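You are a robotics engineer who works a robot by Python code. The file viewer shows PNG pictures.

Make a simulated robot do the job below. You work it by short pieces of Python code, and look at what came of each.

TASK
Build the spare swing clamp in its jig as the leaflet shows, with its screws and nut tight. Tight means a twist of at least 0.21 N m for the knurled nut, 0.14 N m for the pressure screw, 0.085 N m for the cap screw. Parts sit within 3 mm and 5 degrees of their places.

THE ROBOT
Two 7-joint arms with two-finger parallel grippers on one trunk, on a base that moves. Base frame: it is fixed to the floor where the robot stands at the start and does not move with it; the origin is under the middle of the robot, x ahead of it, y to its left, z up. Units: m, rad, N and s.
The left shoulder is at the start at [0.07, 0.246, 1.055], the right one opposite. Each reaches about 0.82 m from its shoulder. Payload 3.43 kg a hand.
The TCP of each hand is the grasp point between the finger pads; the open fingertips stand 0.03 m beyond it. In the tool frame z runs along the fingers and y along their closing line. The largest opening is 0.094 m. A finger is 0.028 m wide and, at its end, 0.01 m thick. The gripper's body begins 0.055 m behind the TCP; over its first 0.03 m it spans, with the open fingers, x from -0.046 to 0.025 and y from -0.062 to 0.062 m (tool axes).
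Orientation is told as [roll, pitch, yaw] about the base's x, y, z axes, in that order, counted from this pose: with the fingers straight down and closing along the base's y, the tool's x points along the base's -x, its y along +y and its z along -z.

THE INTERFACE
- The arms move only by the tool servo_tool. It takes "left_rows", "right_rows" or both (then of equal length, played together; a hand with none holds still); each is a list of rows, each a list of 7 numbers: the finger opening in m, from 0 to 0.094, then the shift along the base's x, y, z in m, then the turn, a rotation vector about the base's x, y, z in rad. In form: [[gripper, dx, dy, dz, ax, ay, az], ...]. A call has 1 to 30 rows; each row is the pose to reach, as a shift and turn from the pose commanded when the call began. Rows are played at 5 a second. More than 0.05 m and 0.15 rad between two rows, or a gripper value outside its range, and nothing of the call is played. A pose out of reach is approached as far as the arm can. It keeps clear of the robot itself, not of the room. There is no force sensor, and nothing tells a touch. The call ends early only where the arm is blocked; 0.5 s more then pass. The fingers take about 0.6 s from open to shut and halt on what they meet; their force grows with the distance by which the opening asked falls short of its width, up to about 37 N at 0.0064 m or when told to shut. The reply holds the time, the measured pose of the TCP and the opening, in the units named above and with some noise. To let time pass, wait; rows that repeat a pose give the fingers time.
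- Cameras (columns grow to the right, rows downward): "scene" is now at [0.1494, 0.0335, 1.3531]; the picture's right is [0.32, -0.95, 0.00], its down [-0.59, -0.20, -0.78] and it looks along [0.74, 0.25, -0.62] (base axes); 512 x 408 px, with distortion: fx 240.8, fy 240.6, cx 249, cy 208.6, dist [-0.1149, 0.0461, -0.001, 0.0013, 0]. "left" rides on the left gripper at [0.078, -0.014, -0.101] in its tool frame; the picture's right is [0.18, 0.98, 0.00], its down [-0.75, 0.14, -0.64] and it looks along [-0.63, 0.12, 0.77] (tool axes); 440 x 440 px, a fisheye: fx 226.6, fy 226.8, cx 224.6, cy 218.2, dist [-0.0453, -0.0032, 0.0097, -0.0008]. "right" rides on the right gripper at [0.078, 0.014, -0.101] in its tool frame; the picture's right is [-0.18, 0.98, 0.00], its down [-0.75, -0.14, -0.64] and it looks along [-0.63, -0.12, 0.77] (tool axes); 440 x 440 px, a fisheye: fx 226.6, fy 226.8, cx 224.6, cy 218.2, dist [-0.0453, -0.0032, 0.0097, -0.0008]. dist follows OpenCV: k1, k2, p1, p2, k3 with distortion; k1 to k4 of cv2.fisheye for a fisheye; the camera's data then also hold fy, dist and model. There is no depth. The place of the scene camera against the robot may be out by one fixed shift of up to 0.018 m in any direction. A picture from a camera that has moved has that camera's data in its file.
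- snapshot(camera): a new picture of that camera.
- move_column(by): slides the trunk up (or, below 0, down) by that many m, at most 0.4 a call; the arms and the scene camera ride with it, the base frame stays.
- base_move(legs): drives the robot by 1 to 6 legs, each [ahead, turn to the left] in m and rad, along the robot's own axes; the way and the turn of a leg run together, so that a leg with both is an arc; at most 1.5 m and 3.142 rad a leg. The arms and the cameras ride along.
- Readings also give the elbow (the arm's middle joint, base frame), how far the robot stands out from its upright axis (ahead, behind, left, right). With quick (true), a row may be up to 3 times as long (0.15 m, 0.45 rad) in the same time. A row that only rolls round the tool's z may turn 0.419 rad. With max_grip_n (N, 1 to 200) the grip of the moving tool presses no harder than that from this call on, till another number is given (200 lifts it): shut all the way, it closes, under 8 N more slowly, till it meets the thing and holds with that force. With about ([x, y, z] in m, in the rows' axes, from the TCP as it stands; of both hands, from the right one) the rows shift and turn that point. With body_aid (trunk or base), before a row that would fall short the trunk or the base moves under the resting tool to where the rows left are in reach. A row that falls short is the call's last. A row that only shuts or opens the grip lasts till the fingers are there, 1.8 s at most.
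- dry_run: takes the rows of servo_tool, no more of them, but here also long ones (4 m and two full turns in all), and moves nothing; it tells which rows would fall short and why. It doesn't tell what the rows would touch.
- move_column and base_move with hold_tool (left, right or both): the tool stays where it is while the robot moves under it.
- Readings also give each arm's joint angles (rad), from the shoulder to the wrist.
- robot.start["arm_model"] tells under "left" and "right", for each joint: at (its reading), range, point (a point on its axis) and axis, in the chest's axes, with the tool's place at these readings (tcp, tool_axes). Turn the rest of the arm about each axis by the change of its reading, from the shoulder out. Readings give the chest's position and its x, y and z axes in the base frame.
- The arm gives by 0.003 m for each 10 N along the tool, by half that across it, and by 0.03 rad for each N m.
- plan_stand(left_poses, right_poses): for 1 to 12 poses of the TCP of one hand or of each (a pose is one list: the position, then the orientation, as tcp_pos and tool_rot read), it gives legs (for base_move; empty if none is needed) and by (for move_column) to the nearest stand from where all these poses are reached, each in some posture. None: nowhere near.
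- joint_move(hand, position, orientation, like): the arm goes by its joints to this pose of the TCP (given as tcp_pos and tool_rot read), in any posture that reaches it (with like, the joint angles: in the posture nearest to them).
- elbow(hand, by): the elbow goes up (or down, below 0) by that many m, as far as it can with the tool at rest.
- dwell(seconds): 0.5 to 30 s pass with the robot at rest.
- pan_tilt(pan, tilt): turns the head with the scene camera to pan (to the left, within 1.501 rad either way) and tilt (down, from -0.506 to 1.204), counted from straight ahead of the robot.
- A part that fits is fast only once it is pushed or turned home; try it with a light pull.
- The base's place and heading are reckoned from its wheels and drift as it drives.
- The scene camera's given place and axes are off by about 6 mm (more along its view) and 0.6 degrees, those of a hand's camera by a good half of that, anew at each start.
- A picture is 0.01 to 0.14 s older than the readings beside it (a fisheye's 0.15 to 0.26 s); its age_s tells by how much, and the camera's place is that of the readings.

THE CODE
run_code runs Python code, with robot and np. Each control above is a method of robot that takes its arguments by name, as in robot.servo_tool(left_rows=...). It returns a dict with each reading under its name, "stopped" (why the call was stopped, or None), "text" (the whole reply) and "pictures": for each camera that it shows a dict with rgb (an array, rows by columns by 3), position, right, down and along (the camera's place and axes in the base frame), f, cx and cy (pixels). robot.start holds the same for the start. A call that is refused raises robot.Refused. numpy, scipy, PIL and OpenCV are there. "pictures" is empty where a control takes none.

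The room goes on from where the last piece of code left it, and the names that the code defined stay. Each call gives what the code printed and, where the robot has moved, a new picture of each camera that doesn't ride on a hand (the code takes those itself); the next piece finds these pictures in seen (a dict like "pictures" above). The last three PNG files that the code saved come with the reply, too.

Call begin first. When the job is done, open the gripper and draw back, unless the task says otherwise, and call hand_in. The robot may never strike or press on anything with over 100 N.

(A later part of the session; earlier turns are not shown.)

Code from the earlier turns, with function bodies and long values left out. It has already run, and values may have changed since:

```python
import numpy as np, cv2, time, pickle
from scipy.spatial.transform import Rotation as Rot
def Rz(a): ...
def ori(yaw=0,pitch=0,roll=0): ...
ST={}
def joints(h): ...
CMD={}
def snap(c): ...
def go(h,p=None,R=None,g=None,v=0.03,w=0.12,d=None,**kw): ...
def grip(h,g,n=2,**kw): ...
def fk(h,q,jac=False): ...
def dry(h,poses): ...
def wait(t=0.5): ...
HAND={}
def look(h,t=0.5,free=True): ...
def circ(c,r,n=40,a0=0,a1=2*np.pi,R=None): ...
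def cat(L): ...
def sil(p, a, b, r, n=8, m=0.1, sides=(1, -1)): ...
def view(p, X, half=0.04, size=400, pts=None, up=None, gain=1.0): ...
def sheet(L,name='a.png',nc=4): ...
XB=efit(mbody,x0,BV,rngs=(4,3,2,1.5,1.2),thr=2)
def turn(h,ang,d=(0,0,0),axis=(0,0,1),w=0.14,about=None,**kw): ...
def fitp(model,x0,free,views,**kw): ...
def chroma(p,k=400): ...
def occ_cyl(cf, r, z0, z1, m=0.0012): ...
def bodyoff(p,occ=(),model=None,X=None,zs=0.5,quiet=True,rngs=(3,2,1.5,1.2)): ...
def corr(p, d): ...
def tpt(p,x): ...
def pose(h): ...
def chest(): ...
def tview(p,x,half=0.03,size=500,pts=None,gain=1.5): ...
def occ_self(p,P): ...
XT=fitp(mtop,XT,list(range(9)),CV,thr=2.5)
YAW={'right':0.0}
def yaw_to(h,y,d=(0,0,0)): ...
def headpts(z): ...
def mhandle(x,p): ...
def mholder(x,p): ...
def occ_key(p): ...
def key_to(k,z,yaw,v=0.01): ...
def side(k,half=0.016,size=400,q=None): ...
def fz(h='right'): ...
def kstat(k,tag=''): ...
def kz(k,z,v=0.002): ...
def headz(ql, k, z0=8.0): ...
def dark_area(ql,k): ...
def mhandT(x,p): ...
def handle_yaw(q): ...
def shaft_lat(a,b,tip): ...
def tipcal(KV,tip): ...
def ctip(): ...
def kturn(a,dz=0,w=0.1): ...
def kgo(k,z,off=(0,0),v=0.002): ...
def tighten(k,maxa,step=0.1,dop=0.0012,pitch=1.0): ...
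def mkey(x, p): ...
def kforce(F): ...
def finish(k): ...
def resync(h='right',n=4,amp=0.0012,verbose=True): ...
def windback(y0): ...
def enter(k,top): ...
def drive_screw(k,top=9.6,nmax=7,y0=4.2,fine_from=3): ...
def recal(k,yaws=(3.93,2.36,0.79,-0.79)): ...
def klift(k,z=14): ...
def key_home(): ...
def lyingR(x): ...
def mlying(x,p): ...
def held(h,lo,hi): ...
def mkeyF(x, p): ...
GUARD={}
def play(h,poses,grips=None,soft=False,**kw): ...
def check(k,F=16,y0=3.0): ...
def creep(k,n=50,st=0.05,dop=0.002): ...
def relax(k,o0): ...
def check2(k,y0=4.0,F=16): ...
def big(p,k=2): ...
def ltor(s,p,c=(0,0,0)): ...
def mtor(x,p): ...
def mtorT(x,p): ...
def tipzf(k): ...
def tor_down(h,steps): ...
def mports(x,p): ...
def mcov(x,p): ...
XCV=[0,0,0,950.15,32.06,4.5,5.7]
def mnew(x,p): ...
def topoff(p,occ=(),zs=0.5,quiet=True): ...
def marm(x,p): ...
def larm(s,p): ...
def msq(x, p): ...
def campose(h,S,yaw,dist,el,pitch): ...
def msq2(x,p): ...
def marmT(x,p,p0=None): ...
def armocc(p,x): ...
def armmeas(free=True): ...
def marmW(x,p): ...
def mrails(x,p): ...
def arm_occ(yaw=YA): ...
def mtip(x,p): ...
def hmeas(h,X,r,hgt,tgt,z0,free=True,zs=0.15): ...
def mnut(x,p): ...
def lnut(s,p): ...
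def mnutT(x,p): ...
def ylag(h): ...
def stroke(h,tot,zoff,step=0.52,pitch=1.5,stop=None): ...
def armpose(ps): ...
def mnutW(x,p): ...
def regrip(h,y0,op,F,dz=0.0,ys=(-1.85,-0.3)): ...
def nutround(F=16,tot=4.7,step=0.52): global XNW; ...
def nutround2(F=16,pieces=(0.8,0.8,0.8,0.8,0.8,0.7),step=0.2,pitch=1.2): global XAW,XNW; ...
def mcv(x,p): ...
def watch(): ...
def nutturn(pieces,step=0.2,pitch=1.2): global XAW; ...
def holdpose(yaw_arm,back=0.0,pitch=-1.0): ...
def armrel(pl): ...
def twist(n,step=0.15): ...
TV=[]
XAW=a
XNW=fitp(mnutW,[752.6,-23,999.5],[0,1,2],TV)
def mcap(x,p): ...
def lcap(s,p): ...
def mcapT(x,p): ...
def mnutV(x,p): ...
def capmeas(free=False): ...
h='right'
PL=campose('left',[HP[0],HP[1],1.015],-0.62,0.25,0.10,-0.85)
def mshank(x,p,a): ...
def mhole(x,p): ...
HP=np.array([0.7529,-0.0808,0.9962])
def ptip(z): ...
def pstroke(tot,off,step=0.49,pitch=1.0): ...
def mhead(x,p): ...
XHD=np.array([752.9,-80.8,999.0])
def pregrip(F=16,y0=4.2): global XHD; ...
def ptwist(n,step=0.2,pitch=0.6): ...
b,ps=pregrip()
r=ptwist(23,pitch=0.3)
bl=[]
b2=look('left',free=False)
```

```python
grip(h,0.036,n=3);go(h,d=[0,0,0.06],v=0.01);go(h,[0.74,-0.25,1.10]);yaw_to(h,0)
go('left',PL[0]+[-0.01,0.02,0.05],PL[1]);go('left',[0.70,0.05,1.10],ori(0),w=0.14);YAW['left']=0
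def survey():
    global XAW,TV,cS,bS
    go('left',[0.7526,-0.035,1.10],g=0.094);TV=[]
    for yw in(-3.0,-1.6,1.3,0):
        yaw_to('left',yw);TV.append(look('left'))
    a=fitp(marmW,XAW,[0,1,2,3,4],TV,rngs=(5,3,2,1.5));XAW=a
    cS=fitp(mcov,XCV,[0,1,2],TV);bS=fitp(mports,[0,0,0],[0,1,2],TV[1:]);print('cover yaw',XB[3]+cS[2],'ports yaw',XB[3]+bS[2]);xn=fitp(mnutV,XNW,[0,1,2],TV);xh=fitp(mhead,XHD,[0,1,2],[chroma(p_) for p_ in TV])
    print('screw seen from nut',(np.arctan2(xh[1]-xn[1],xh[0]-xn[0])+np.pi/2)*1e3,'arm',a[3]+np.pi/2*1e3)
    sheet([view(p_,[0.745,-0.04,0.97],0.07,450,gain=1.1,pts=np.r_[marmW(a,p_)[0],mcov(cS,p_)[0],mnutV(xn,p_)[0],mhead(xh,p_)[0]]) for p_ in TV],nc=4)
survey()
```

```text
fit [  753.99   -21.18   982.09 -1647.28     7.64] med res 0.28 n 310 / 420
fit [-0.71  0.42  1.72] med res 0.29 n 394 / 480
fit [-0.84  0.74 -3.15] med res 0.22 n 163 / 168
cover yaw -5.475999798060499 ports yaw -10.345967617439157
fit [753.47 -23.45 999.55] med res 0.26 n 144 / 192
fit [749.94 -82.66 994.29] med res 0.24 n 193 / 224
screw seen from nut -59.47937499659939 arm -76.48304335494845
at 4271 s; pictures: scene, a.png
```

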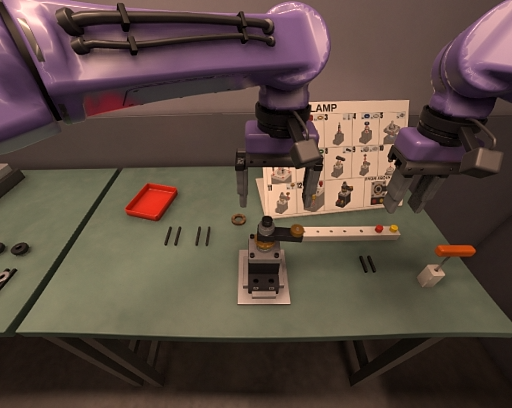

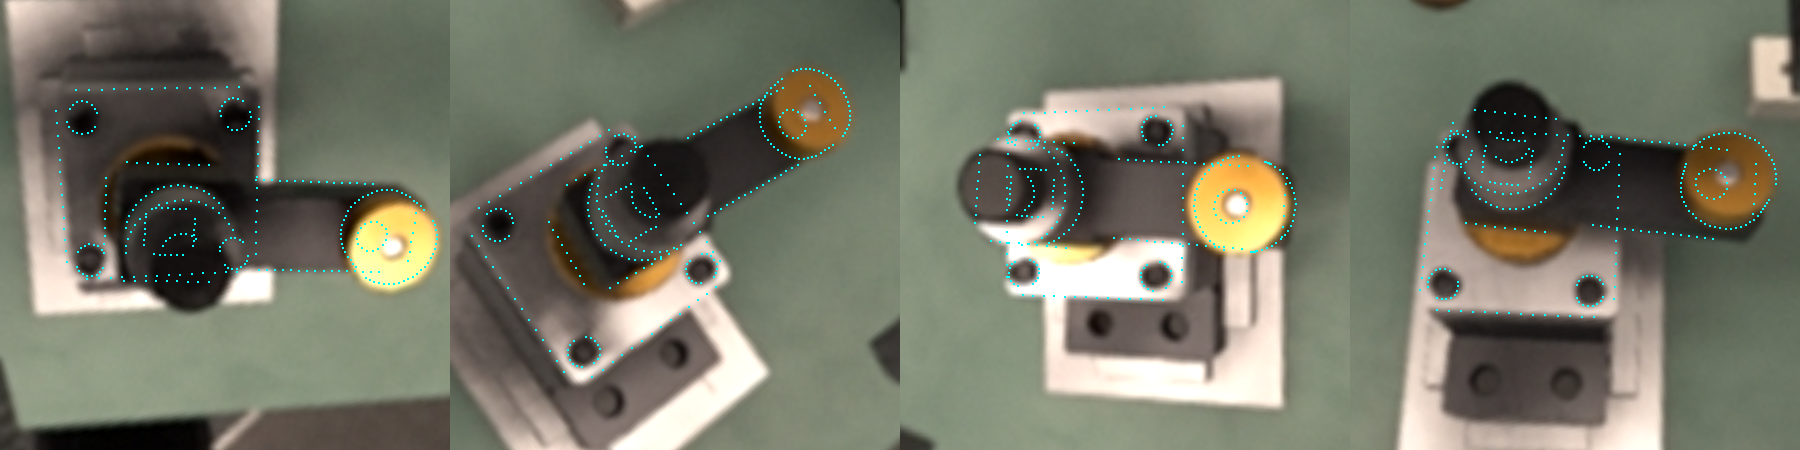

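```python
XB[0]+=-0.75;XB[1]+=0.55;XB[3]=-7.5;h='left'
ya=-1.638;GC=np.array([0.7535,-0.0225])
yaw_to(h,ya);go(h,[GC[0],GC[1],1.075],g=0.044);go(h,[GC[0],GC[1],1.04],v=0.01);p=look(h)
xn=fitp(mnutV,[753.5,-23.4,999.5],[0,1],[p]);print(p['fp']*1e3)
go(h,[xn[0]/1e3,GC[1],1.0145],v=0.005);p=look(h);xn=fitp(mnutV,xn,[0,1],[p]);a=fitp(marmW,XAW,[0,3],[p]);print(p['fp']*1e3,(fz(h)-CMD[h][0])*1e3)
sheet([tview(p,[0,0,20],0.04,700,gain=2,pts=np.r_[marmW(a,p)[0],mnutV(xn,p)[0]])])
```

```text
fit [754.17 -23.27] med res 0.26 n 34 / 48
[ 754.1911  -22.3553 1039.4925]
fit [754.08 -21.88] med res 0.15 n 35 / 48
fit [  754.48 -1641.72] med res 0.22 n 36 / 105
[ 754.703   -22.7927 1014.511 ] [ 0.8356 -0.5979  0.6052]
at 4280 s; pictures: scene, a.png
```

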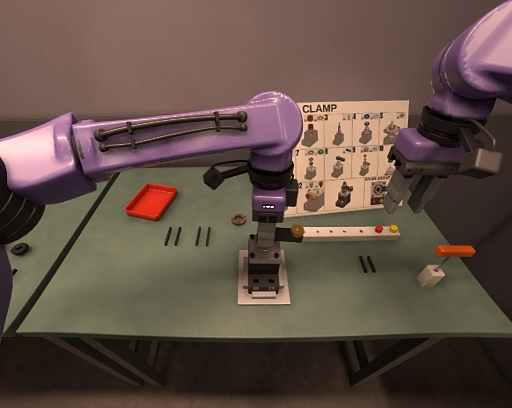

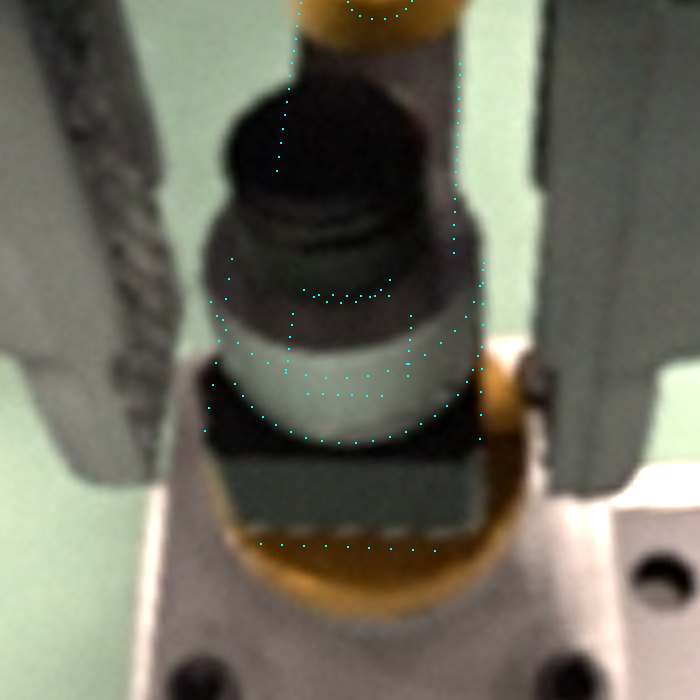

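```python
go(h,d=[-0.0005,0,0],v=0.002,g=0.037);grip(h,0.0,n=6,max_grip_n=15);grip(h,0.0,n=2,max_grip_n=200);wait(0.5);print(ST['left_opening'],ylag(h),(fz(h)-CMD[h][0])*1e3)
for i in range(4):
    turn(h,0.0175,d=[-0.0004,0.0003,0],w=0.02);YAW[h]+=0.0175;p=look(h,free=False);cc=fitp(mcov,XCV,[0,1,2],[p],quiet=True)
    print('%.3f'%YAW[h],'ylag %.0f'%ylag(h),'open',ST['left_opening'],np.round((fz(h)-CMD[h][0])*1e3,1),'tcp',np.round(p['fp']*1e3,1),'cover',np.round(XB[:2]+cc[:2],1),round(XB[3]+cc[2],1))
sheet([tview(p,[0,0,20],0.05,700,gain=2,pts=mcov(cc,p)[0])])
```

```text
0.0296 0.45967779853646995 [ 0.7533 -0.6051 -0.4441]
-1.620 ylag 2 open 0.0296 [ 0.2 -0.5  0.2] tcp [ 753.5  -22.6 1014.2] cover [752.2 -21.2] -11.5
-1.603 ylag 1 open 0.0296 [ 0.6 -0.7  0.2] tcp [ 753.5  -22.8 1014.1] cover [752.8 -21.5] -2.5
-1.585 ylag -1 open 0.0296 [ 0.7 -2.  -0. ] tcp [ 753.2  -23.5 1013.9] cover [752.6 -21.9] -4.6
-1.568 ylag -1 open 0.0296 [ 1.1 -1.8 -0. ] tcp [ 752.9  -22.8 1014.1] cover [752.5 -21.7] -3.9
at 4288 s; pictures: scene, a.png
```

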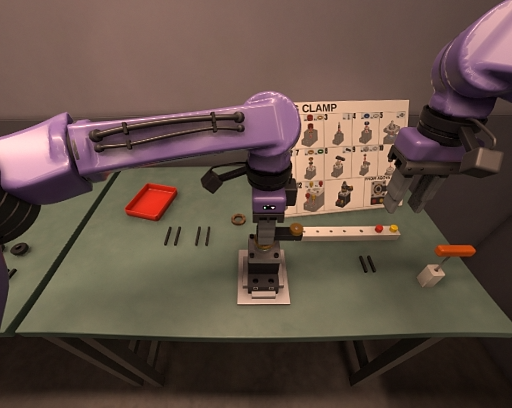

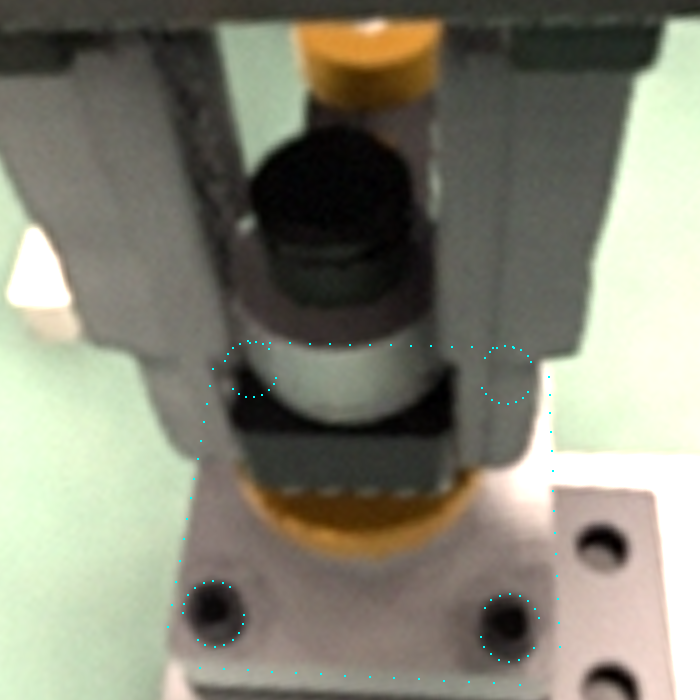

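```python
grip(h,0.044,n=3);go(h,d=[0,0,0.06],v=0.01);XAW=np.array([752.8,-23,981.3,-1572,5,0]);XHD=np.array([752.5,-82,995.5]);survey()
```

```text
fit [  753.3    -20.5    981.74 -1579.36    13.8 ] med res 0.33 n 326 / 420
fit [0.69 0.   2.98] med res 0.32 n 399 / 480
fit [0.66 0.43 1.91] med res 0.23 n 161 / 168
cover yaw -4.517065202250652 ports yaw -5.5868426798743815
fit [752.66 -23.57 999.09] med res 0.25 n 144 / 192
fit [752.2  -82.58 996.55] med res 0.31 n 191 / 224
screw seen from nut -7.802915891240492 arm -8.56075036263428
at 4307 s; pictures: scene, a.png
```

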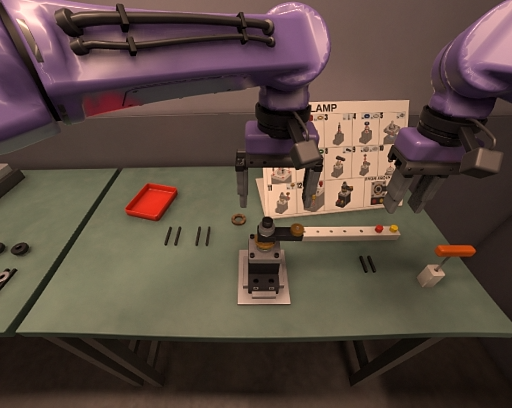

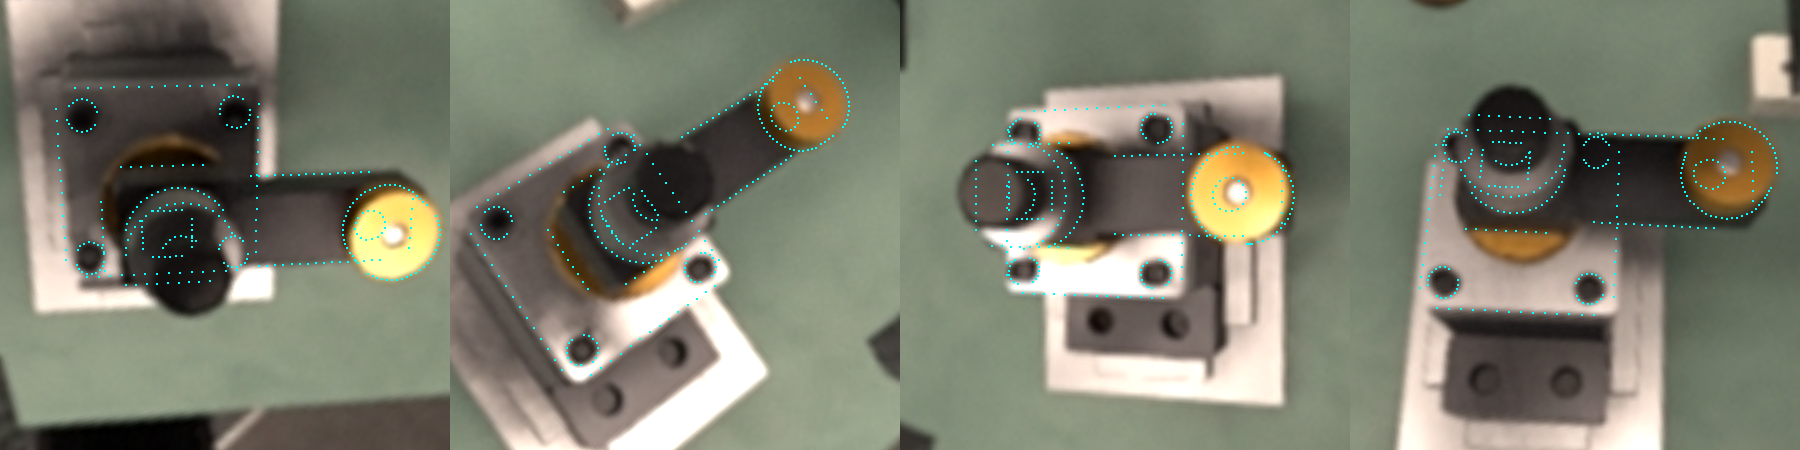

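```python
XB[0]+=0.68;XB[1]+=0.1;XB[3]=-5
for dist,el,pt in((0.20,0.25,-0.7),(0.21,0.3,-0.6),(0.22,0.35,-0.55)):
    P,R=campose('left',[0.7527,-0.03,0.99],-0.12,dist,el,pt);r=dry('left',[(P,R)]);print(P,P+R@[0,-0.05,0.03],r[:80])
    if 'every' in r: break
if 'every' in r:
    go(h,[0.69,0.0,1.10]);go(h,P+[0,0,0.05],R,w=0.14);go(h,P,R,v=0.015);pf=look(h);pf2=look(h);go(h,d=[0,0,0.06]);go(h,[0.70,0.03,1.10],ori(0),w=0.14);YAW['left']=0
    A=np.array([[XB[0],XB[1],z] for z in range(900,1035,5)])/1e3
    sheet([view(pf,[0.7527,-0.04,0.975],0.07,900,gain=1.2,pts=[((0,255,255),A),((255,255,0),mcov(XCV,pf)[0])]),view(pf2,[0.7527,-0.04,0.975],0.07,900,gain=1.2)])
```

```text
[ 0.6905 -0.0085  1.0139] [ 0.7037 -0.0605  0.9909] every row is in reach
at 4315 s; pictures: scene, a.png
```

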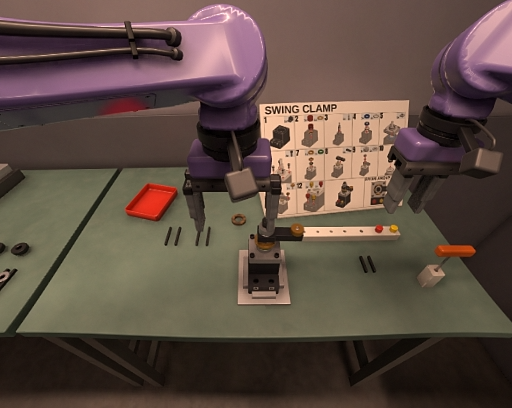

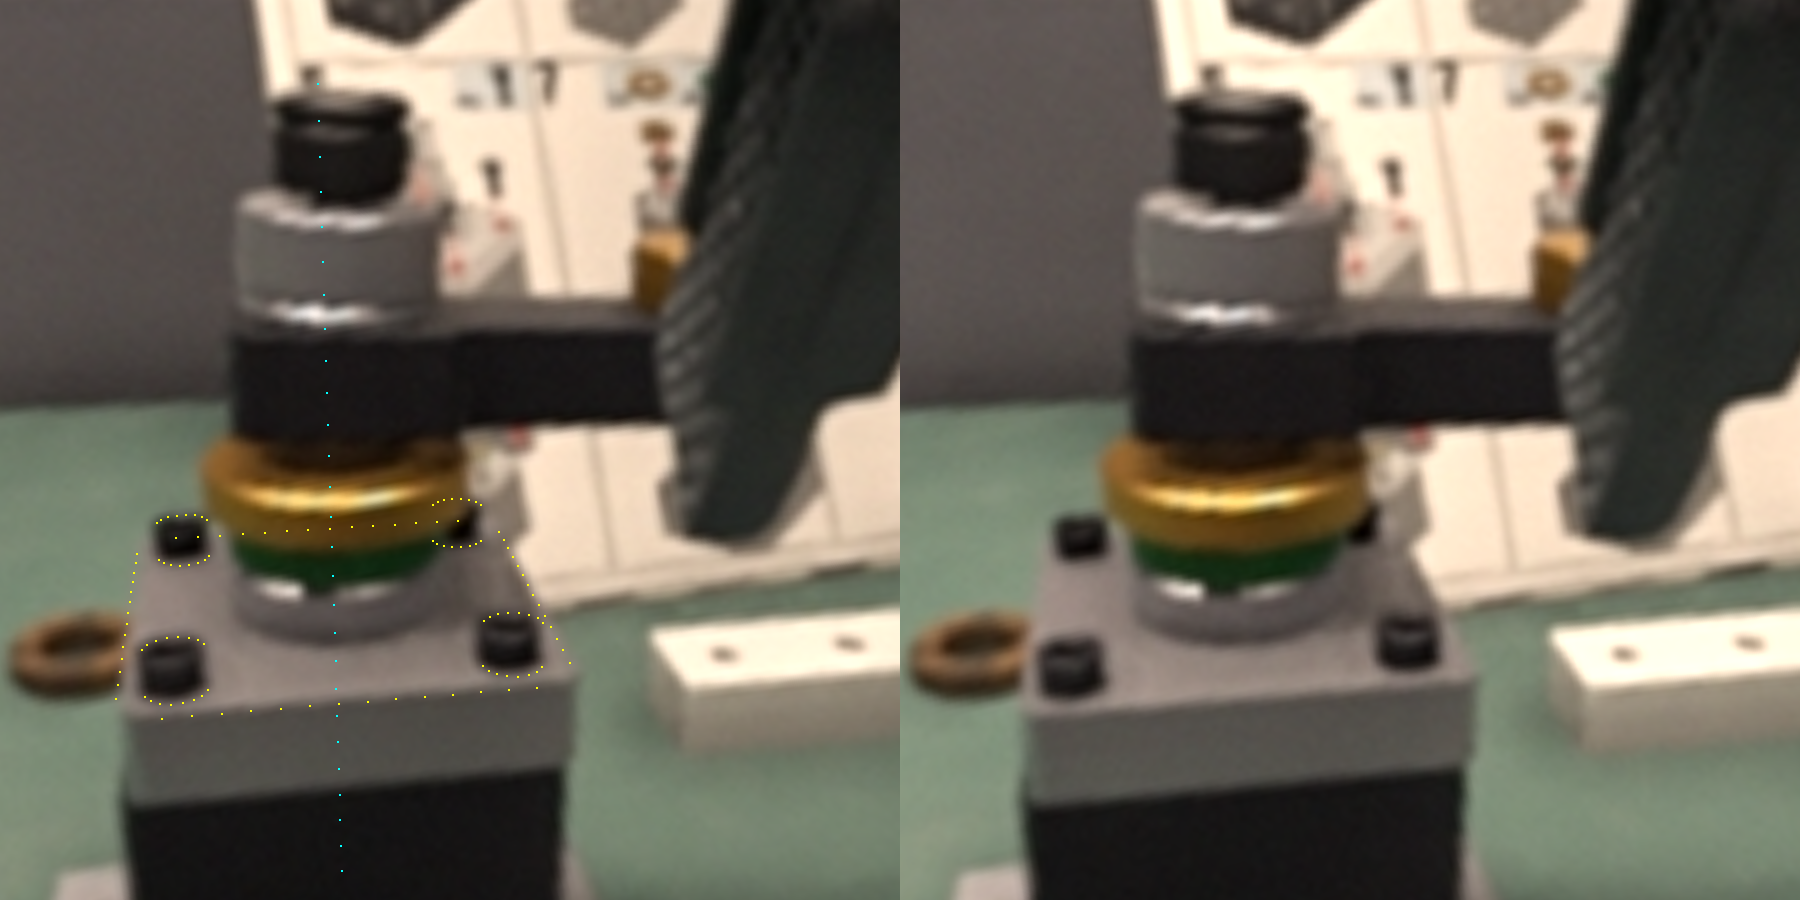

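```python
PF2=(P,R)
def lean(pf,draw=True):
    def side_(z0,z1,r): return lambda x,p: sil(p,np.array([XB[0],XB[1]+x[0],z0])/1e3,np.array([XB[0],XB[1]+x[0],z1])/1e3,x[1]/1e3,8)
    def mscr(x,p):
        R_=Rz(XB[3]/1e3);L=[]
        for i in(1,-1):
            for j in(1,-1):
                c_=np.array([XB[0],XB[1]+x[0],0])/1e3+R_@[i*.024,j*.024,0]
                if not(i==1 and j==-1): L.append(sil(p,c_+[0,0,0.9515],c_+[0,0,0.955],x[1]/1e3,4))
        return cat(L)
    s=fitp(mscr,[0,4.5],[0,1],[pf],quiet=True);out={};pts=[mscr(s,pf)[0]]
    for nm,z0,z1,r,g in(('brass',968,972,21,0.5),('nut',1001,1010,14.6,1.5),('cap',1015,1020,9.6,2)):
        m=side_(z0,z1,r);x=fitp(m,[s[0]-g,r],[0,1],[pf],quiet=True,rngs=(3,2,1.5));out[nm]=(round(x[0]-s[0],2),round(x[1],1));pts.append(m(x,pf)[0])
    print('screws',np.round(s,2),out);return view(pf,[0.7527,-0.03,0.985],0.055,600,gain=1.2,pts=np.concatenate(pts))
def frontview():
    go(h,[CMD[h][0][0],CMD[h][0][1],1.10]);go(h,[0.69,0.0,1.10],ori(-0.12),g=0.094,w=0.14);go(h,PF2[0]+[0,0,0.05],PF2[1],w=0.14);go(h,*PF2,v=0.015);pf=look(h);go(h,d=[0,0,0.06]);go(h,[0.70,0.03,1.10],ori(0),w=0.14);YAW['left']=0;return pf
im0=lean(pf);im0b=lean(pf2)
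ya=-1.577;go(h,[0.7527,-0.0232,1.09]);yaw_to(h,ya);go(h,[0.7527,-0.0232,1.045],g=0.042,v=0.01);resync(h,verbose=True)
R_=Rot.from_rotvec([0.025,0,0]).as_matrix()@ori(ya);go(h,[0.7527,-0.0238,1.0145],R_,v=0.005)
grip(h,0.0,n=6,max_grip_n=15);grip(h,0.0,n=2,max_grip_n=200);wait(0.5)
def rlag(h):
    c_,Rc=chest();fp,fR=fk(h,joints(h));return 0.5e3*(Rot.from_matrix(Rc@fR@CMD[h][1].T).as_rotvec()+Rot.from_matrix(pose(h)[1]@CMD[h][1].T).as_rotvec())
print(ST['left_opening'],rlag(h),(fz(h)-CMD[h][0])*1e3)
for i in range(4):
    turn(h,-0.01,axis=(1,0,0),w=0.02,about=np.array([0.7527,-0.0215,0.948]));p=look(h,free=False);cc=fitp(mcov,XCV,[0,1,2],[p],quiet=True)
    print('rlag',np.round(rlag(h)),'open',ST['left_opening'],np.round((fz(h)-CMD[h][0])*1e3,1),'tcp',np.round(p['fp']*1e3,1),'cover',np.round(XB[:2]+cc[:2],1),round(XB[3]+cc[2],1))
sheet([im0,tview(p,[0,0,20],0.05,600,gain=2,pts=mcov(cc,p)[0])])
```

```text
screws [0.44 4.5 ] {'brass': (np.float64(-1.61), np.float64(20.1)), 'nut': (np.float64(-2.51), np.float64(14.9)), 'cap': (np.float64(-3.51), np.float64(9.2))}
screws [0.52 4.43] {'brass': (np.float64(-1.7), np.float64(20.2)), 'nut': (np.float64(-2.58), np.float64(14.9)), 'cap': (np.float64(-3.34), np.float64(9.4))}
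resync [-0.04 -1.13 -0.79] rot [ 1.5  1.6 -1.6]
0.0296 [ 1.2682  2.3586 -3.3447] [1.6116 1.4134 0.8735]
rlag [ 3.  3. -2.] open 0.0296 [0.3 0.9 0.5] tcp [ 752.9  -22.  1014.4] cover [752.  -21.2] -4.2
rlag [ 4.  3. -1.] open 0.0296 [1.  1.2 0.3] tcp [ 753.6  -21.2 1014.4] cover [752.6 -21. ] -3.9
rlag [10.  4. -4.] open 0.0296 [0.9 1.  0.1] tcp [ 753.7  -20.8 1014.3] cover [752.8 -21. ] -0.7
rlag [12.  1.  0.] open 0.0296 [1.  0.3 0.4] tcp [ 753.7  -20.7 1014.6] cover [753.  -21.4] 0.2
at 4335 s; pictures: scene, a.png
```

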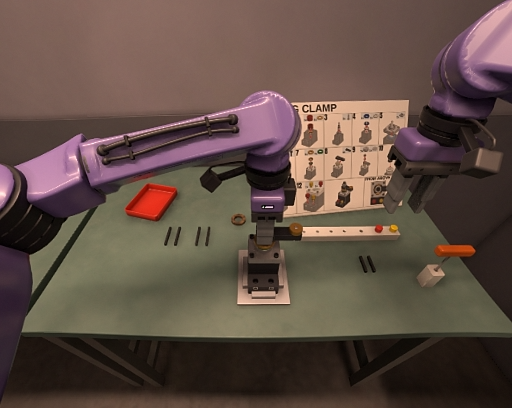

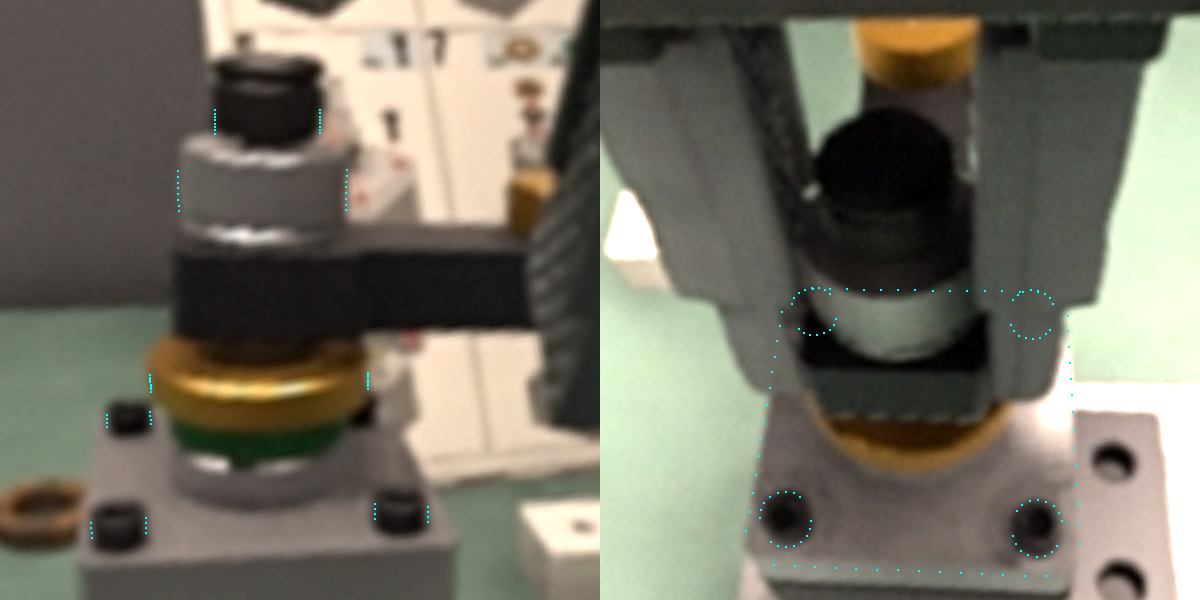

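```python
turn(h,0.008,axis=(1,0,0),d=[-0.0005,0.0004,0],w=0.02,about=np.array([0.7527,-0.0215,0.948]));wait(0.5);print(rlag(h),(fz(h)-CMD[h][0])*1e3);p0=look(h,free=False)
grip(h,0.044,n=3);p1=look(h,free=False);go(h,d=[0,0,0.06],v=0.01);go(h,CMD[h][0],ori(ya));pf=frontview()
sheet([lean(pf)]+[tview(p_,[0,0,15],0.04,600,gain=2) for p_ in(p0,p1)])
```

```text
[ 5.1613  0.252  -2.8391] [1.2287 0.5158 0.1361]
screws [-0.7   4.34] {'brass': (np.float64(-0.86), np.float64(20.6)), 'nut': (np.float64(-1.22), np.float64(14.9)), 'cap': (np.float64(-1.63), np.float64(9.3))}
at 4351 s; pictures: scene, a.png
```

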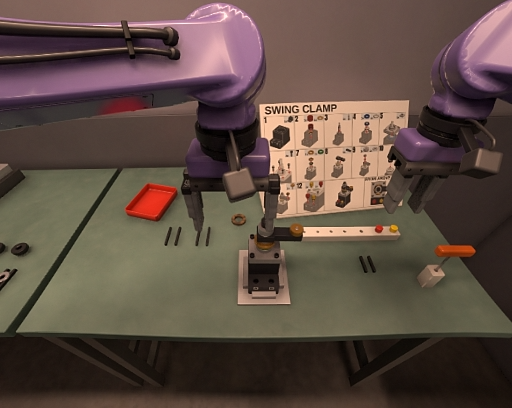

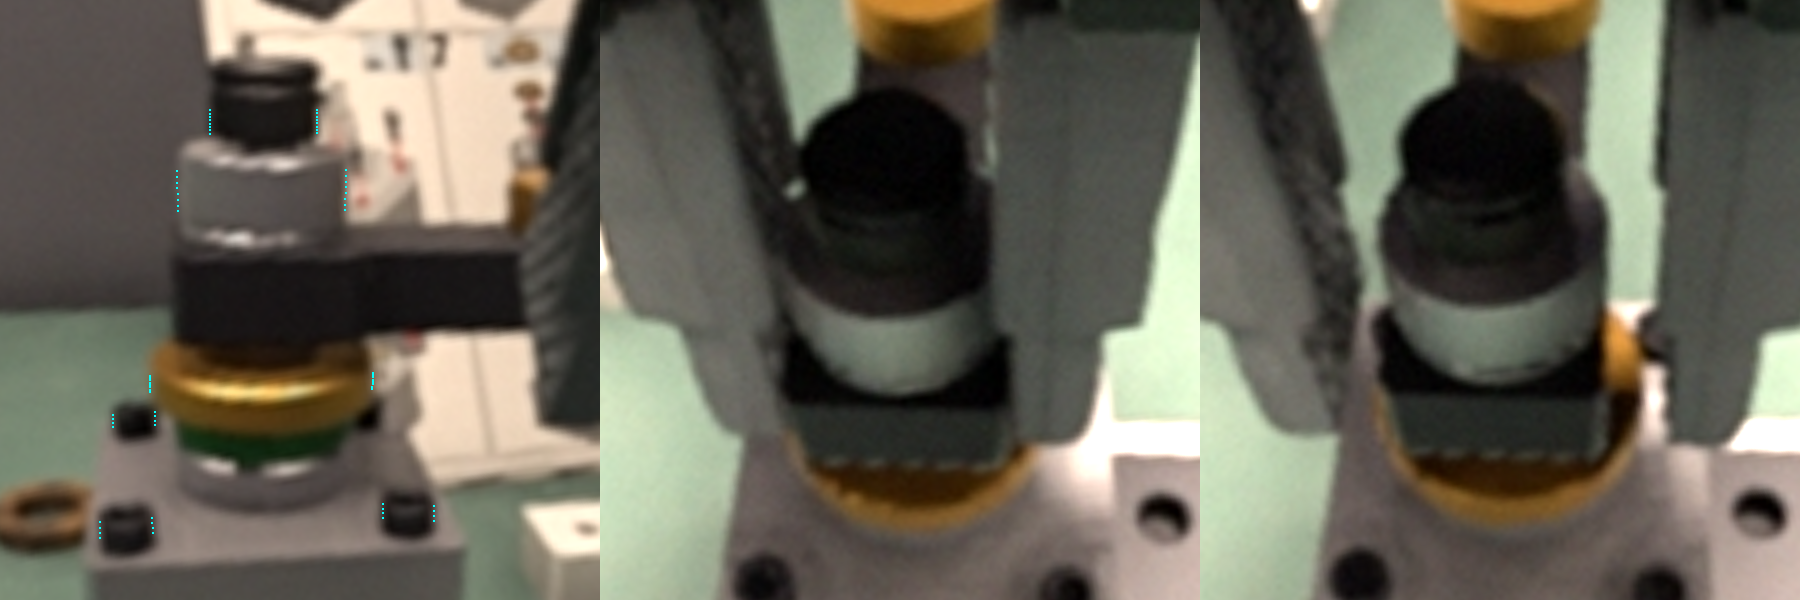

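```python
go('left',[0.70,0.25,1.08]);h='right';PIT=-0.3;GV=[]
go(h,[0.85,-0.30,1.08],ori(0),g=0.05)
for yw,pt in((0.9,0),(-0.9,0),(0,PIT)):
    go(h,[0.85,-0.346,1.03] if yw==0.9 else CMD[h][0],ori(yw,pt),w=0.14) if yw==0.9 else None
    go(h,[0.86,-0.346,0.985],ori(yw,pt),w=0.14);GV.append(look(h))
YAW[h]=0
XR=fitp(mcap,[855,-326,893,880.7,8.6],[0,1,2,3,4],[chroma(p_) for p_ in GV]);XY=fitp(mcap,[855,-366,893,880.7,8.6],[0,1,2,3,4],[chroma(p_) for p_ in GV])
sheet([view(p_,[0.855,-0.346,0.887],0.04,600,gain=1.3,pts=np.r_[mcap(XR,p_)[0],mcap(XY,p_)[0]]) for p_ in GV])
```

```text
fit [ 854.69 -325.98  893.49  882.6     8.19] med res 0.19 n 168 / 168
fit [ 854.55 -365.6   896.17  880.76    7.81] med res 0.22 n 159 / 168
at 4364 s; pictures: scene, a.png
```

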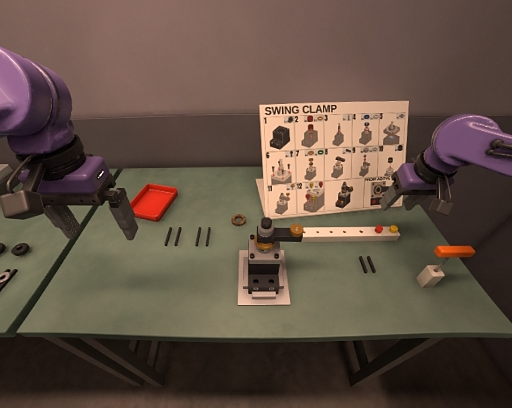

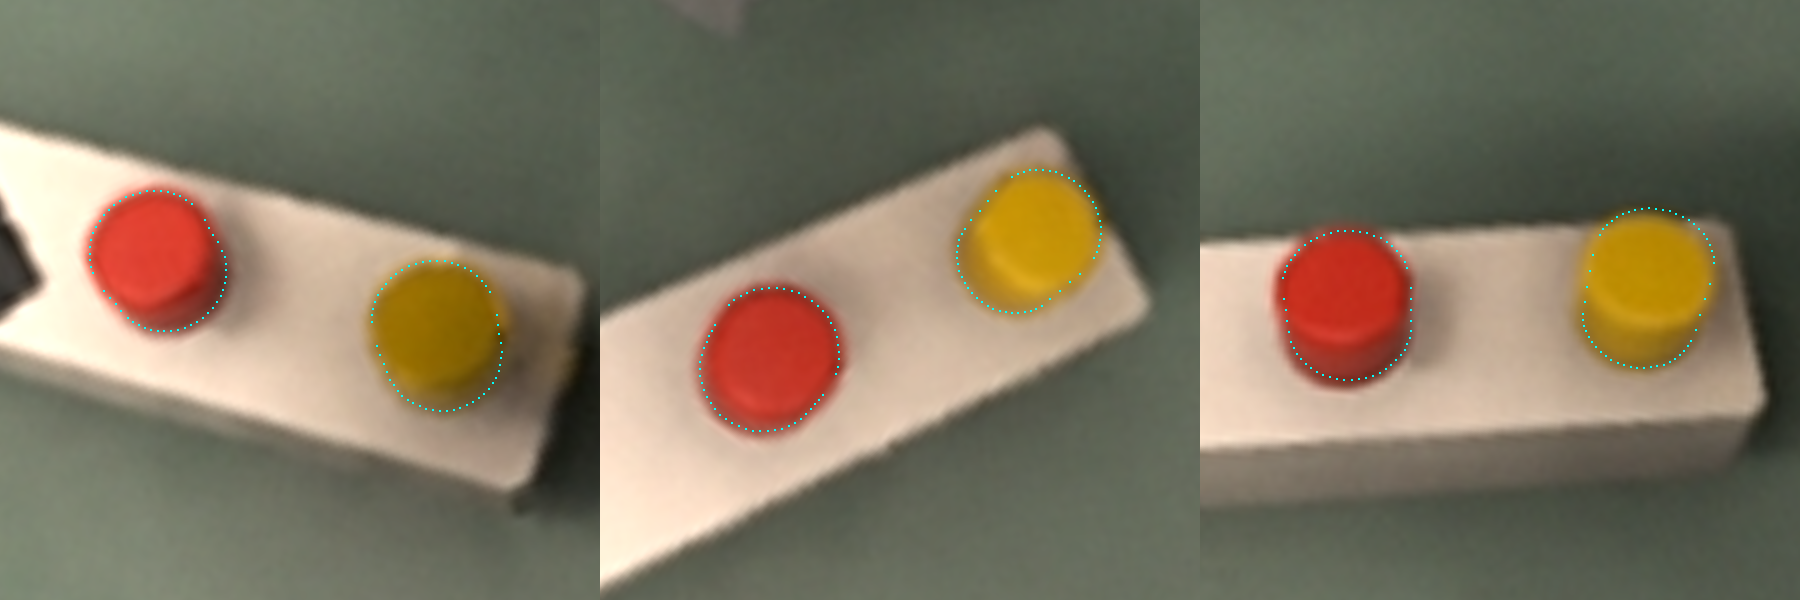

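```python
RP=ori(0,PIT)
def mplugT(x,p):
    c_=tpt(p,x);R_=p['fR']@Rot.from_rotvec([0,x[3]/1e3,0]).as_matrix()@RP.T
    P_,T_=mcap([0,0,12.8,0,8.5],{'position':(np.array(p['position'])-c_)@R_});return P_@R_.T+c_,T_@R_.T
def pick_plug(X):
    X=np.array([X[0],X[1],893.8,881,8.5]);T=lambda x,dz: np.array([x[0]-1.5,x[1],886.7+dz])/1e3-RP[:,2]*0.03
    go(h,T(X,30),RP,g=0.03,v=0.015);p=look(h);x=fitp(mcap,X,[0,1],[chroma(p)])
    go(h,T(X,4),v=0.006);p=look(h);x=fitp(mcap,X,[0,1],[chroma(p)]);x[0]=0.5*(x[0]+X[0]);e=T(x,0)-p['fp'];print('corr',e*1e3)
    go(h,d=e,v=0.002,g=0.025);grip(h,0.0,n=6,max_grip_n=10);grip(h,0.0,n=2,max_grip_n=200);p=look(h,free=False);print('closed',p['open'],p['fp']*1e3)
    x=fitp(mcap,x,[0,1],[chroma(p)]);xa=np.r_[(np.array([x[0],x[1],881])/1e3-p['fp'])@p['fR']*1e3,0];print('inhand',xa)
    for dz in(2,3,5,6,10):
        go(h,d=[0,0,dz/1e3],v=0.003);wait(0.5);print(np.round((fz(h)-CMD[h][0])*1e3,1),end=' ')
    go(h,d=[0,0,0.03]);p2=look(h);xb=fitp(mplugT,xa,[0,1],[chroma(p2)]);print('open',p2['open'])
    sheet([tview(q_,[0,0,36],0.022,550,gain=1.5,pts=mplugT(x_,q_)[0]) for q_,x_ in((p,xa),(p2,xa))]);return xa,xb,p2
xa,xb,p2=pick_plug(XR)
```

```text
fit [ 854.91 -326.15] med res 0.14 n 35 / 56
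fit [ 854.39 -326.56] med res 0.19 n 34 / 56
corr [ 0.3059 -0.4723 -3.9478]
closed 0.0164 [ 843.886  -326.2266  915.2277]
fit [ 853.04 -324.92] med res 0.45 n 20 / 56
inhand [ 1.2886  1.3309 35.4058  0.    ]
[-0.5  0.4  1. ] [0.3 0.2 1.5] [-1.1 -0.2  0.3] [-1.   0.   0.7] [-0.4 -0.   0.9] fit [1.6  1.52] med res 0.34 n 22 / 56
open 0.0164
at 4381 s; pictures: scene, a.png
```

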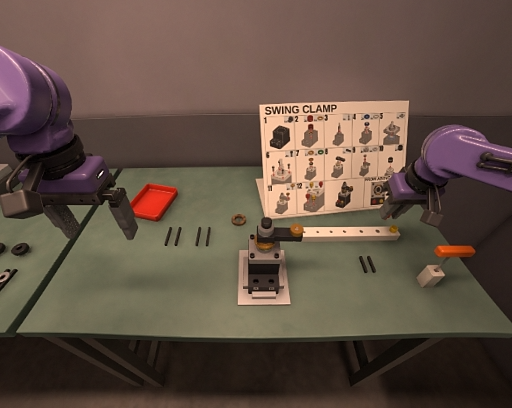

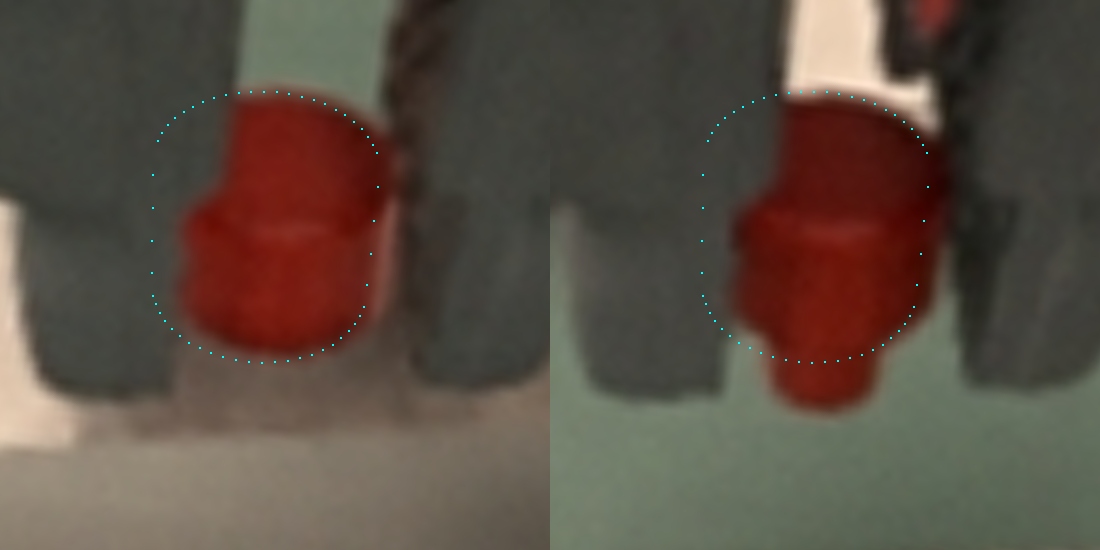

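```python
XH=np.array([0.3,0.0,35.6,0]);GUARD['right']=(0.0153,0.018)
def port(j,b=(0,0,0)): return np.r_[XB[:2]+np.array(b[:2]),0]/1e3+Rz((XB[3]+b[2])/1e3)@np.array([XB[10],j*XB[11],894.6])/1e3
def plugpose(j,z,dx=0): return port(j)+np.array([dx,0,z])/1e3-RP@XH[:3]/1e3
def mport1(x,p): return circ(np.array([x[0],x[1],894.5])/1e3,0.00585,24)
def plugmeas(j,free=True,own=True):
    p=look(h,free=free);c_=tpt(p,XH)
    occ=[occ_cyl(c_,0.009,0,0.013),occ_cyl(c_,0.0055,-0.011,0),occ_self]
    d=bodyoff(p,occ,lambda x,p_:mports([0,0,0],p_),XT,zs=0.05);q=corr(p,d);e=(tpt(q,XH)-port(j))*1e3
    s='d %s err %s raw %s lag %s'%(np.round(d,2),np.round(e,2),np.round((c_-port(j))*1e3,2),np.round((fz(h)-CMD[h][0])*1e3,1))
    if own: xo=fitp(mport1,port(j)[:2]*1e3,[0,1],[p],quiet=True);s+=' direct %s'%np.round(c_[:2]*1e3-xo,2)
    print(s);return p,q,e
def to_port(j):
    go(h,[CMD[h][0][0],CMD[h][0][1],1.06]);go(h,[0.66,-0.2,1.06]);P_=plugpose(j,34,-30);go(h,[P_[0],P_[1],1.03]);go(h,P_,v=0.015);resync(h,amp=0.001);go(h,plugpose(j,30,-3),v=0.008);go(h,plugpose(j,26,-0.5),v=0.004)
print(dry(h,[(plugpose(1,34,-30),RP)])[:100],dry(h,[(plugpose(1,0),RP)])[:100])
to_port(1);p,q,e=plugmeas(1)
sheet([view(p,port(1)+[0,-0.012,0.015],0.045,700,gain=1.6,pts=[((0,255,255),mports([0,0,0],p)[0]),((255,255,0),mplugT(XH,p)[0])]),view(snap('scene'),port(1)+[0,0,0.05],0.1,700,gain=1.4)])
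```

```text
every row is in reach every row is in reach
resync [-0.27 -0.3   0.39] rot [ 0.2  1.3 -0.2]
d [ 1.01 -0.72  0.   -0.15] err [-1.51  0.91 26.28] raw [-0.51  0.2  26.28] lag [0.3 0.5 1.1] direct [-1.67  1.19]
at 4395 s; pictures: scene, a.png
```

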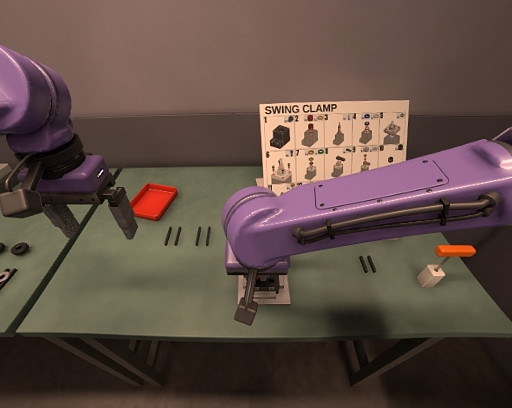

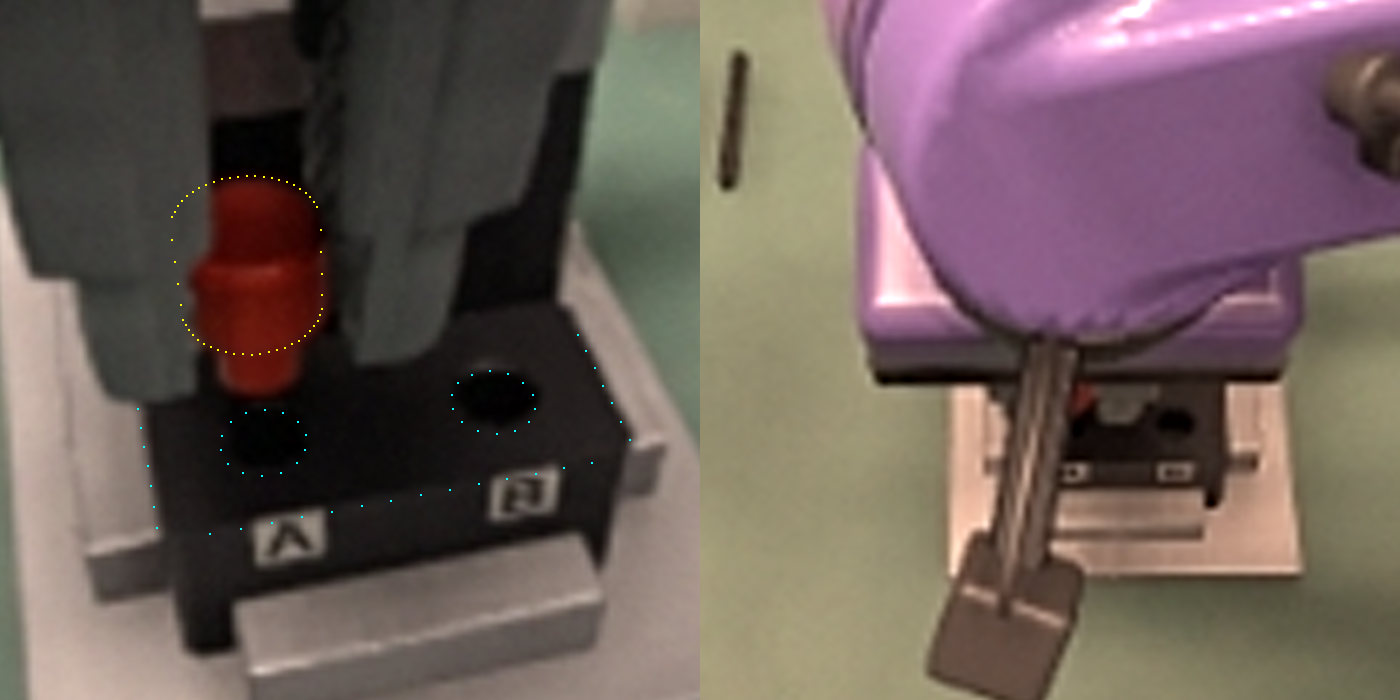

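```python
def plug_in(j,e):
    go(h,d=[-e[0]*0.75e-3,-e[1]*0.85e-3,(15-e[2])/1e3],v=0.004)
    for i in range(3):
        p,q,e=plugmeas(j,own=False)
        if np.hypot(e[0]+0.3,e[1])<0.4 or i==2: break
        go(h,d=[-(e[0]+0.3)*0.6e-3,-e[1]*0.6e-3,0],v=0.002)
    ims=[view(p,port(j)+[0,0,0.01],0.025,300,gain=2.2,pts=mports([0,0,0],q)[0])]
    for dz in(-3,-2,-2,-2,-2,-2):
        go(h,d=[0,0,dz/1e3],v=0.002);p,q,e=plugmeas(j,False,False);ims.append(view(q,port(j)+[0,0,0.01],0.025,300,gain=2.2,pts=mplugT(XH,q)[0]))
        if (fz(h)-CMD[h][0])[2]>0.0025: break
    sheet(ims[-6:],nc=6);return e
e=plug_in(1,e)
```

```text
d [ 1.22 -0.13  0.   -0.5 ] err [-0.36 -0.12 15.  ] raw [ 0.87 -0.23 15.01] lag [0.3 0.6 0.8]
d [0.68 0.04 0.   0.28] err [ 0.51 -0.32 11.22] raw [ 1.18 -0.29 11.22] lag [ 0.8  0.3 -0.5]
d [ 1.14 -0.36  0.    0.15] err [-0.66  0.32 10.2 ] raw [ 0.47 -0.04 10.21] lag [-0.1  0.3  0.4]
d [-0.08  0.57  0.   -0.32] err [-0.19 -0.38  7.65] raw [-0.26  0.21  7.65] lag [-0.7  0.8 -0.1]
d [ 0.66 -0.18  0.   -0.27] err [-0.21  0.    5.44] raw [ 0.45 -0.16  5.44] lag [-0.3  0.5 -0.1]
d [ 1.03 -0.96  0.    0.4 ] err [-1.04  0.54  4.47] raw [-0.02 -0.45  4.48] lag [-1.   0.   0.8]
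d [1.1  0.41 0.   0.73] err [-0.48  0.37  2.85] raw [0.6  0.75 2.85] lag [-0.2  1.2  1.3]
at 4404 s; pictures: scene, a.png
```

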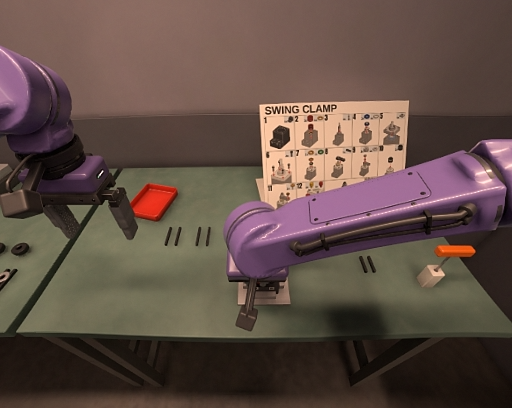

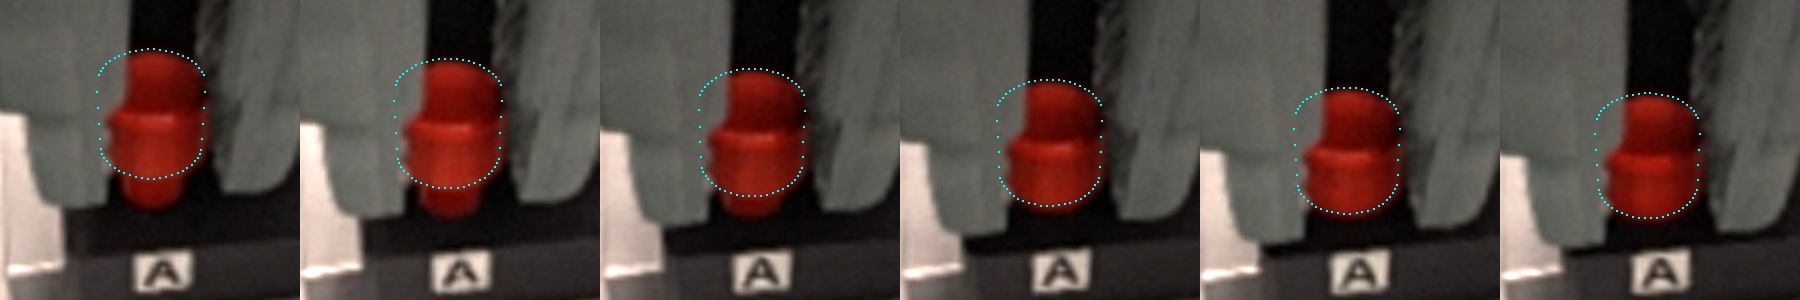

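```python
def plug_home(j):
    ims=[]
    for i in range(9):
        go(h,d=[0,0,-0.0012],v=0.002);wait(0.5);l=(fz(h)-CMD[h][0])*1e3;z=(fz(h)+RP@XH[:3]/1e3-port(j))[2]*1e3;print('z %.1f'%z,np.round(l,1),ST[h+'_opening'])
        if l[2]>6: break
    p=look(h,free=False);ims.append(view(p,port(j)+[0,0,0.008],0.022,450,gain=2.2,pts=mplugT(XH,p)[0]))
    go(h,d=[0,0,(l[2]-1)/1e3],v=0.003);print('pull')
    for i in range(5):
        go(h,d=[0,0,0.0008],v=0.002);wait(0.5);l=(fz(h)-CMD[h][0])*1e3;z=(fz(h)+RP@XH[:3]/1e3-port(j))[2]*1e3;print('z %.1f'%z,np.round(l,1))
        if l[2]<-1.7: break
    p=look(h,free=False);ims.append(view(p,port(j)+[0,0,0.008],0.022,450,gain=2.2,pts=mplugT(XH,p)[0]));sheet(ims)
plug_home(1)
```

```text
z 3.3 [-0.6  0.8  2.8] 0.0164
z 2.6 [-0.4  0.3  3.3] 0.0164
z 2.2 [-0.4  0.3  4.1] 0.0162
z 1.7 [-0.4 -0.1  4.8] 0.0163
z 1.7 [-0.7 -0.   5.9] 0.0165
z 1.7 [-0.7  0.1  7.2] 0.0165
pull
z 1.3 [-0.5  0.5 -0.2]
z 1.1 [-0.7  0.5 -1.2]
z 1.4 [-0.4  0.5 -1.7]
at 4414 s; pictures: scene, a.png
```

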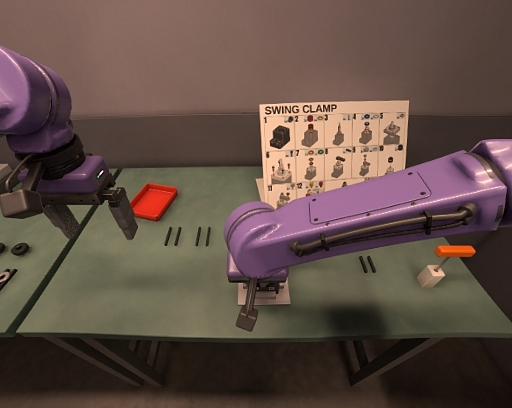

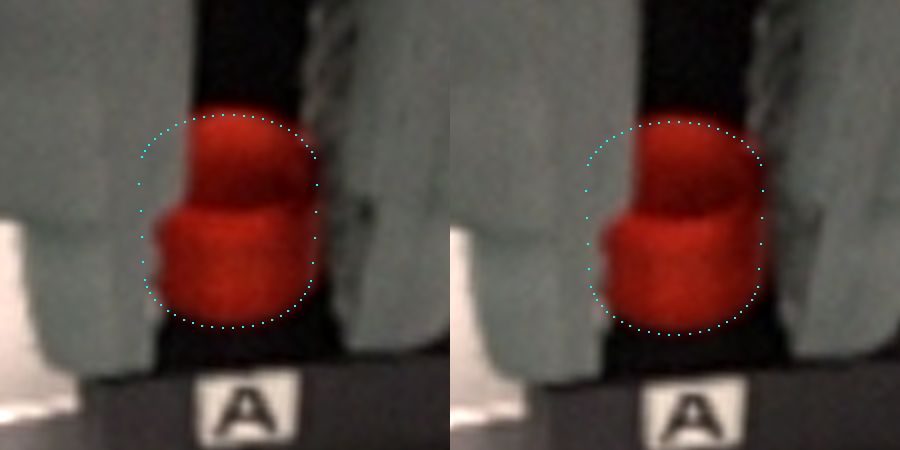

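```python
GUARD.clear();go(h,d=[0,0,-0.0017],v=0.002);grip(h,0.026,n=3);go(h,d=[-0.003,0,0.022],v=0.006);go(h,d=[-0.03,0,0.01],g=0.07,v=0.015)
for el,pt,dist in((0.25,-0.75,0.185),(0.35,-0.65,0.185),(0.45,-0.55,0.18)):
    P,R=campose(h,[0.705,-0.021,0.90],0.35,dist,el,pt);r=dry(h,[(P,R)]);print(P,P+R@[0.014,0.04,0.03],P+R@HAND[h][0],r[:100])
    if 'every' in r: break
```

```text
[ 0.6605 -0.0532  0.9232] [ 0.6564 -0.0121  0.8917] [ 0.5366 -0.0825  0.9458] right hand would fall short: row 1 (row 1: joint 4 at its end (1 is at the shoulder); short by 0.014
[ 0.6629 -0.0523  0.9284] [ 0.6558 -0.0123  0.896 ] [ 0.5418 -0.0806  0.9634] right hand would fall short: row 1 (row 1: joint 4 at its end (1 is at the shoulder); short by 0.005
[ 0.67   -0.0497  0.9311] [ 0.6598 -0.0109  0.8982] [ 0.5527 -0.0766  0.9783] every row is in reach
at 4418 s; pictures: scene
```

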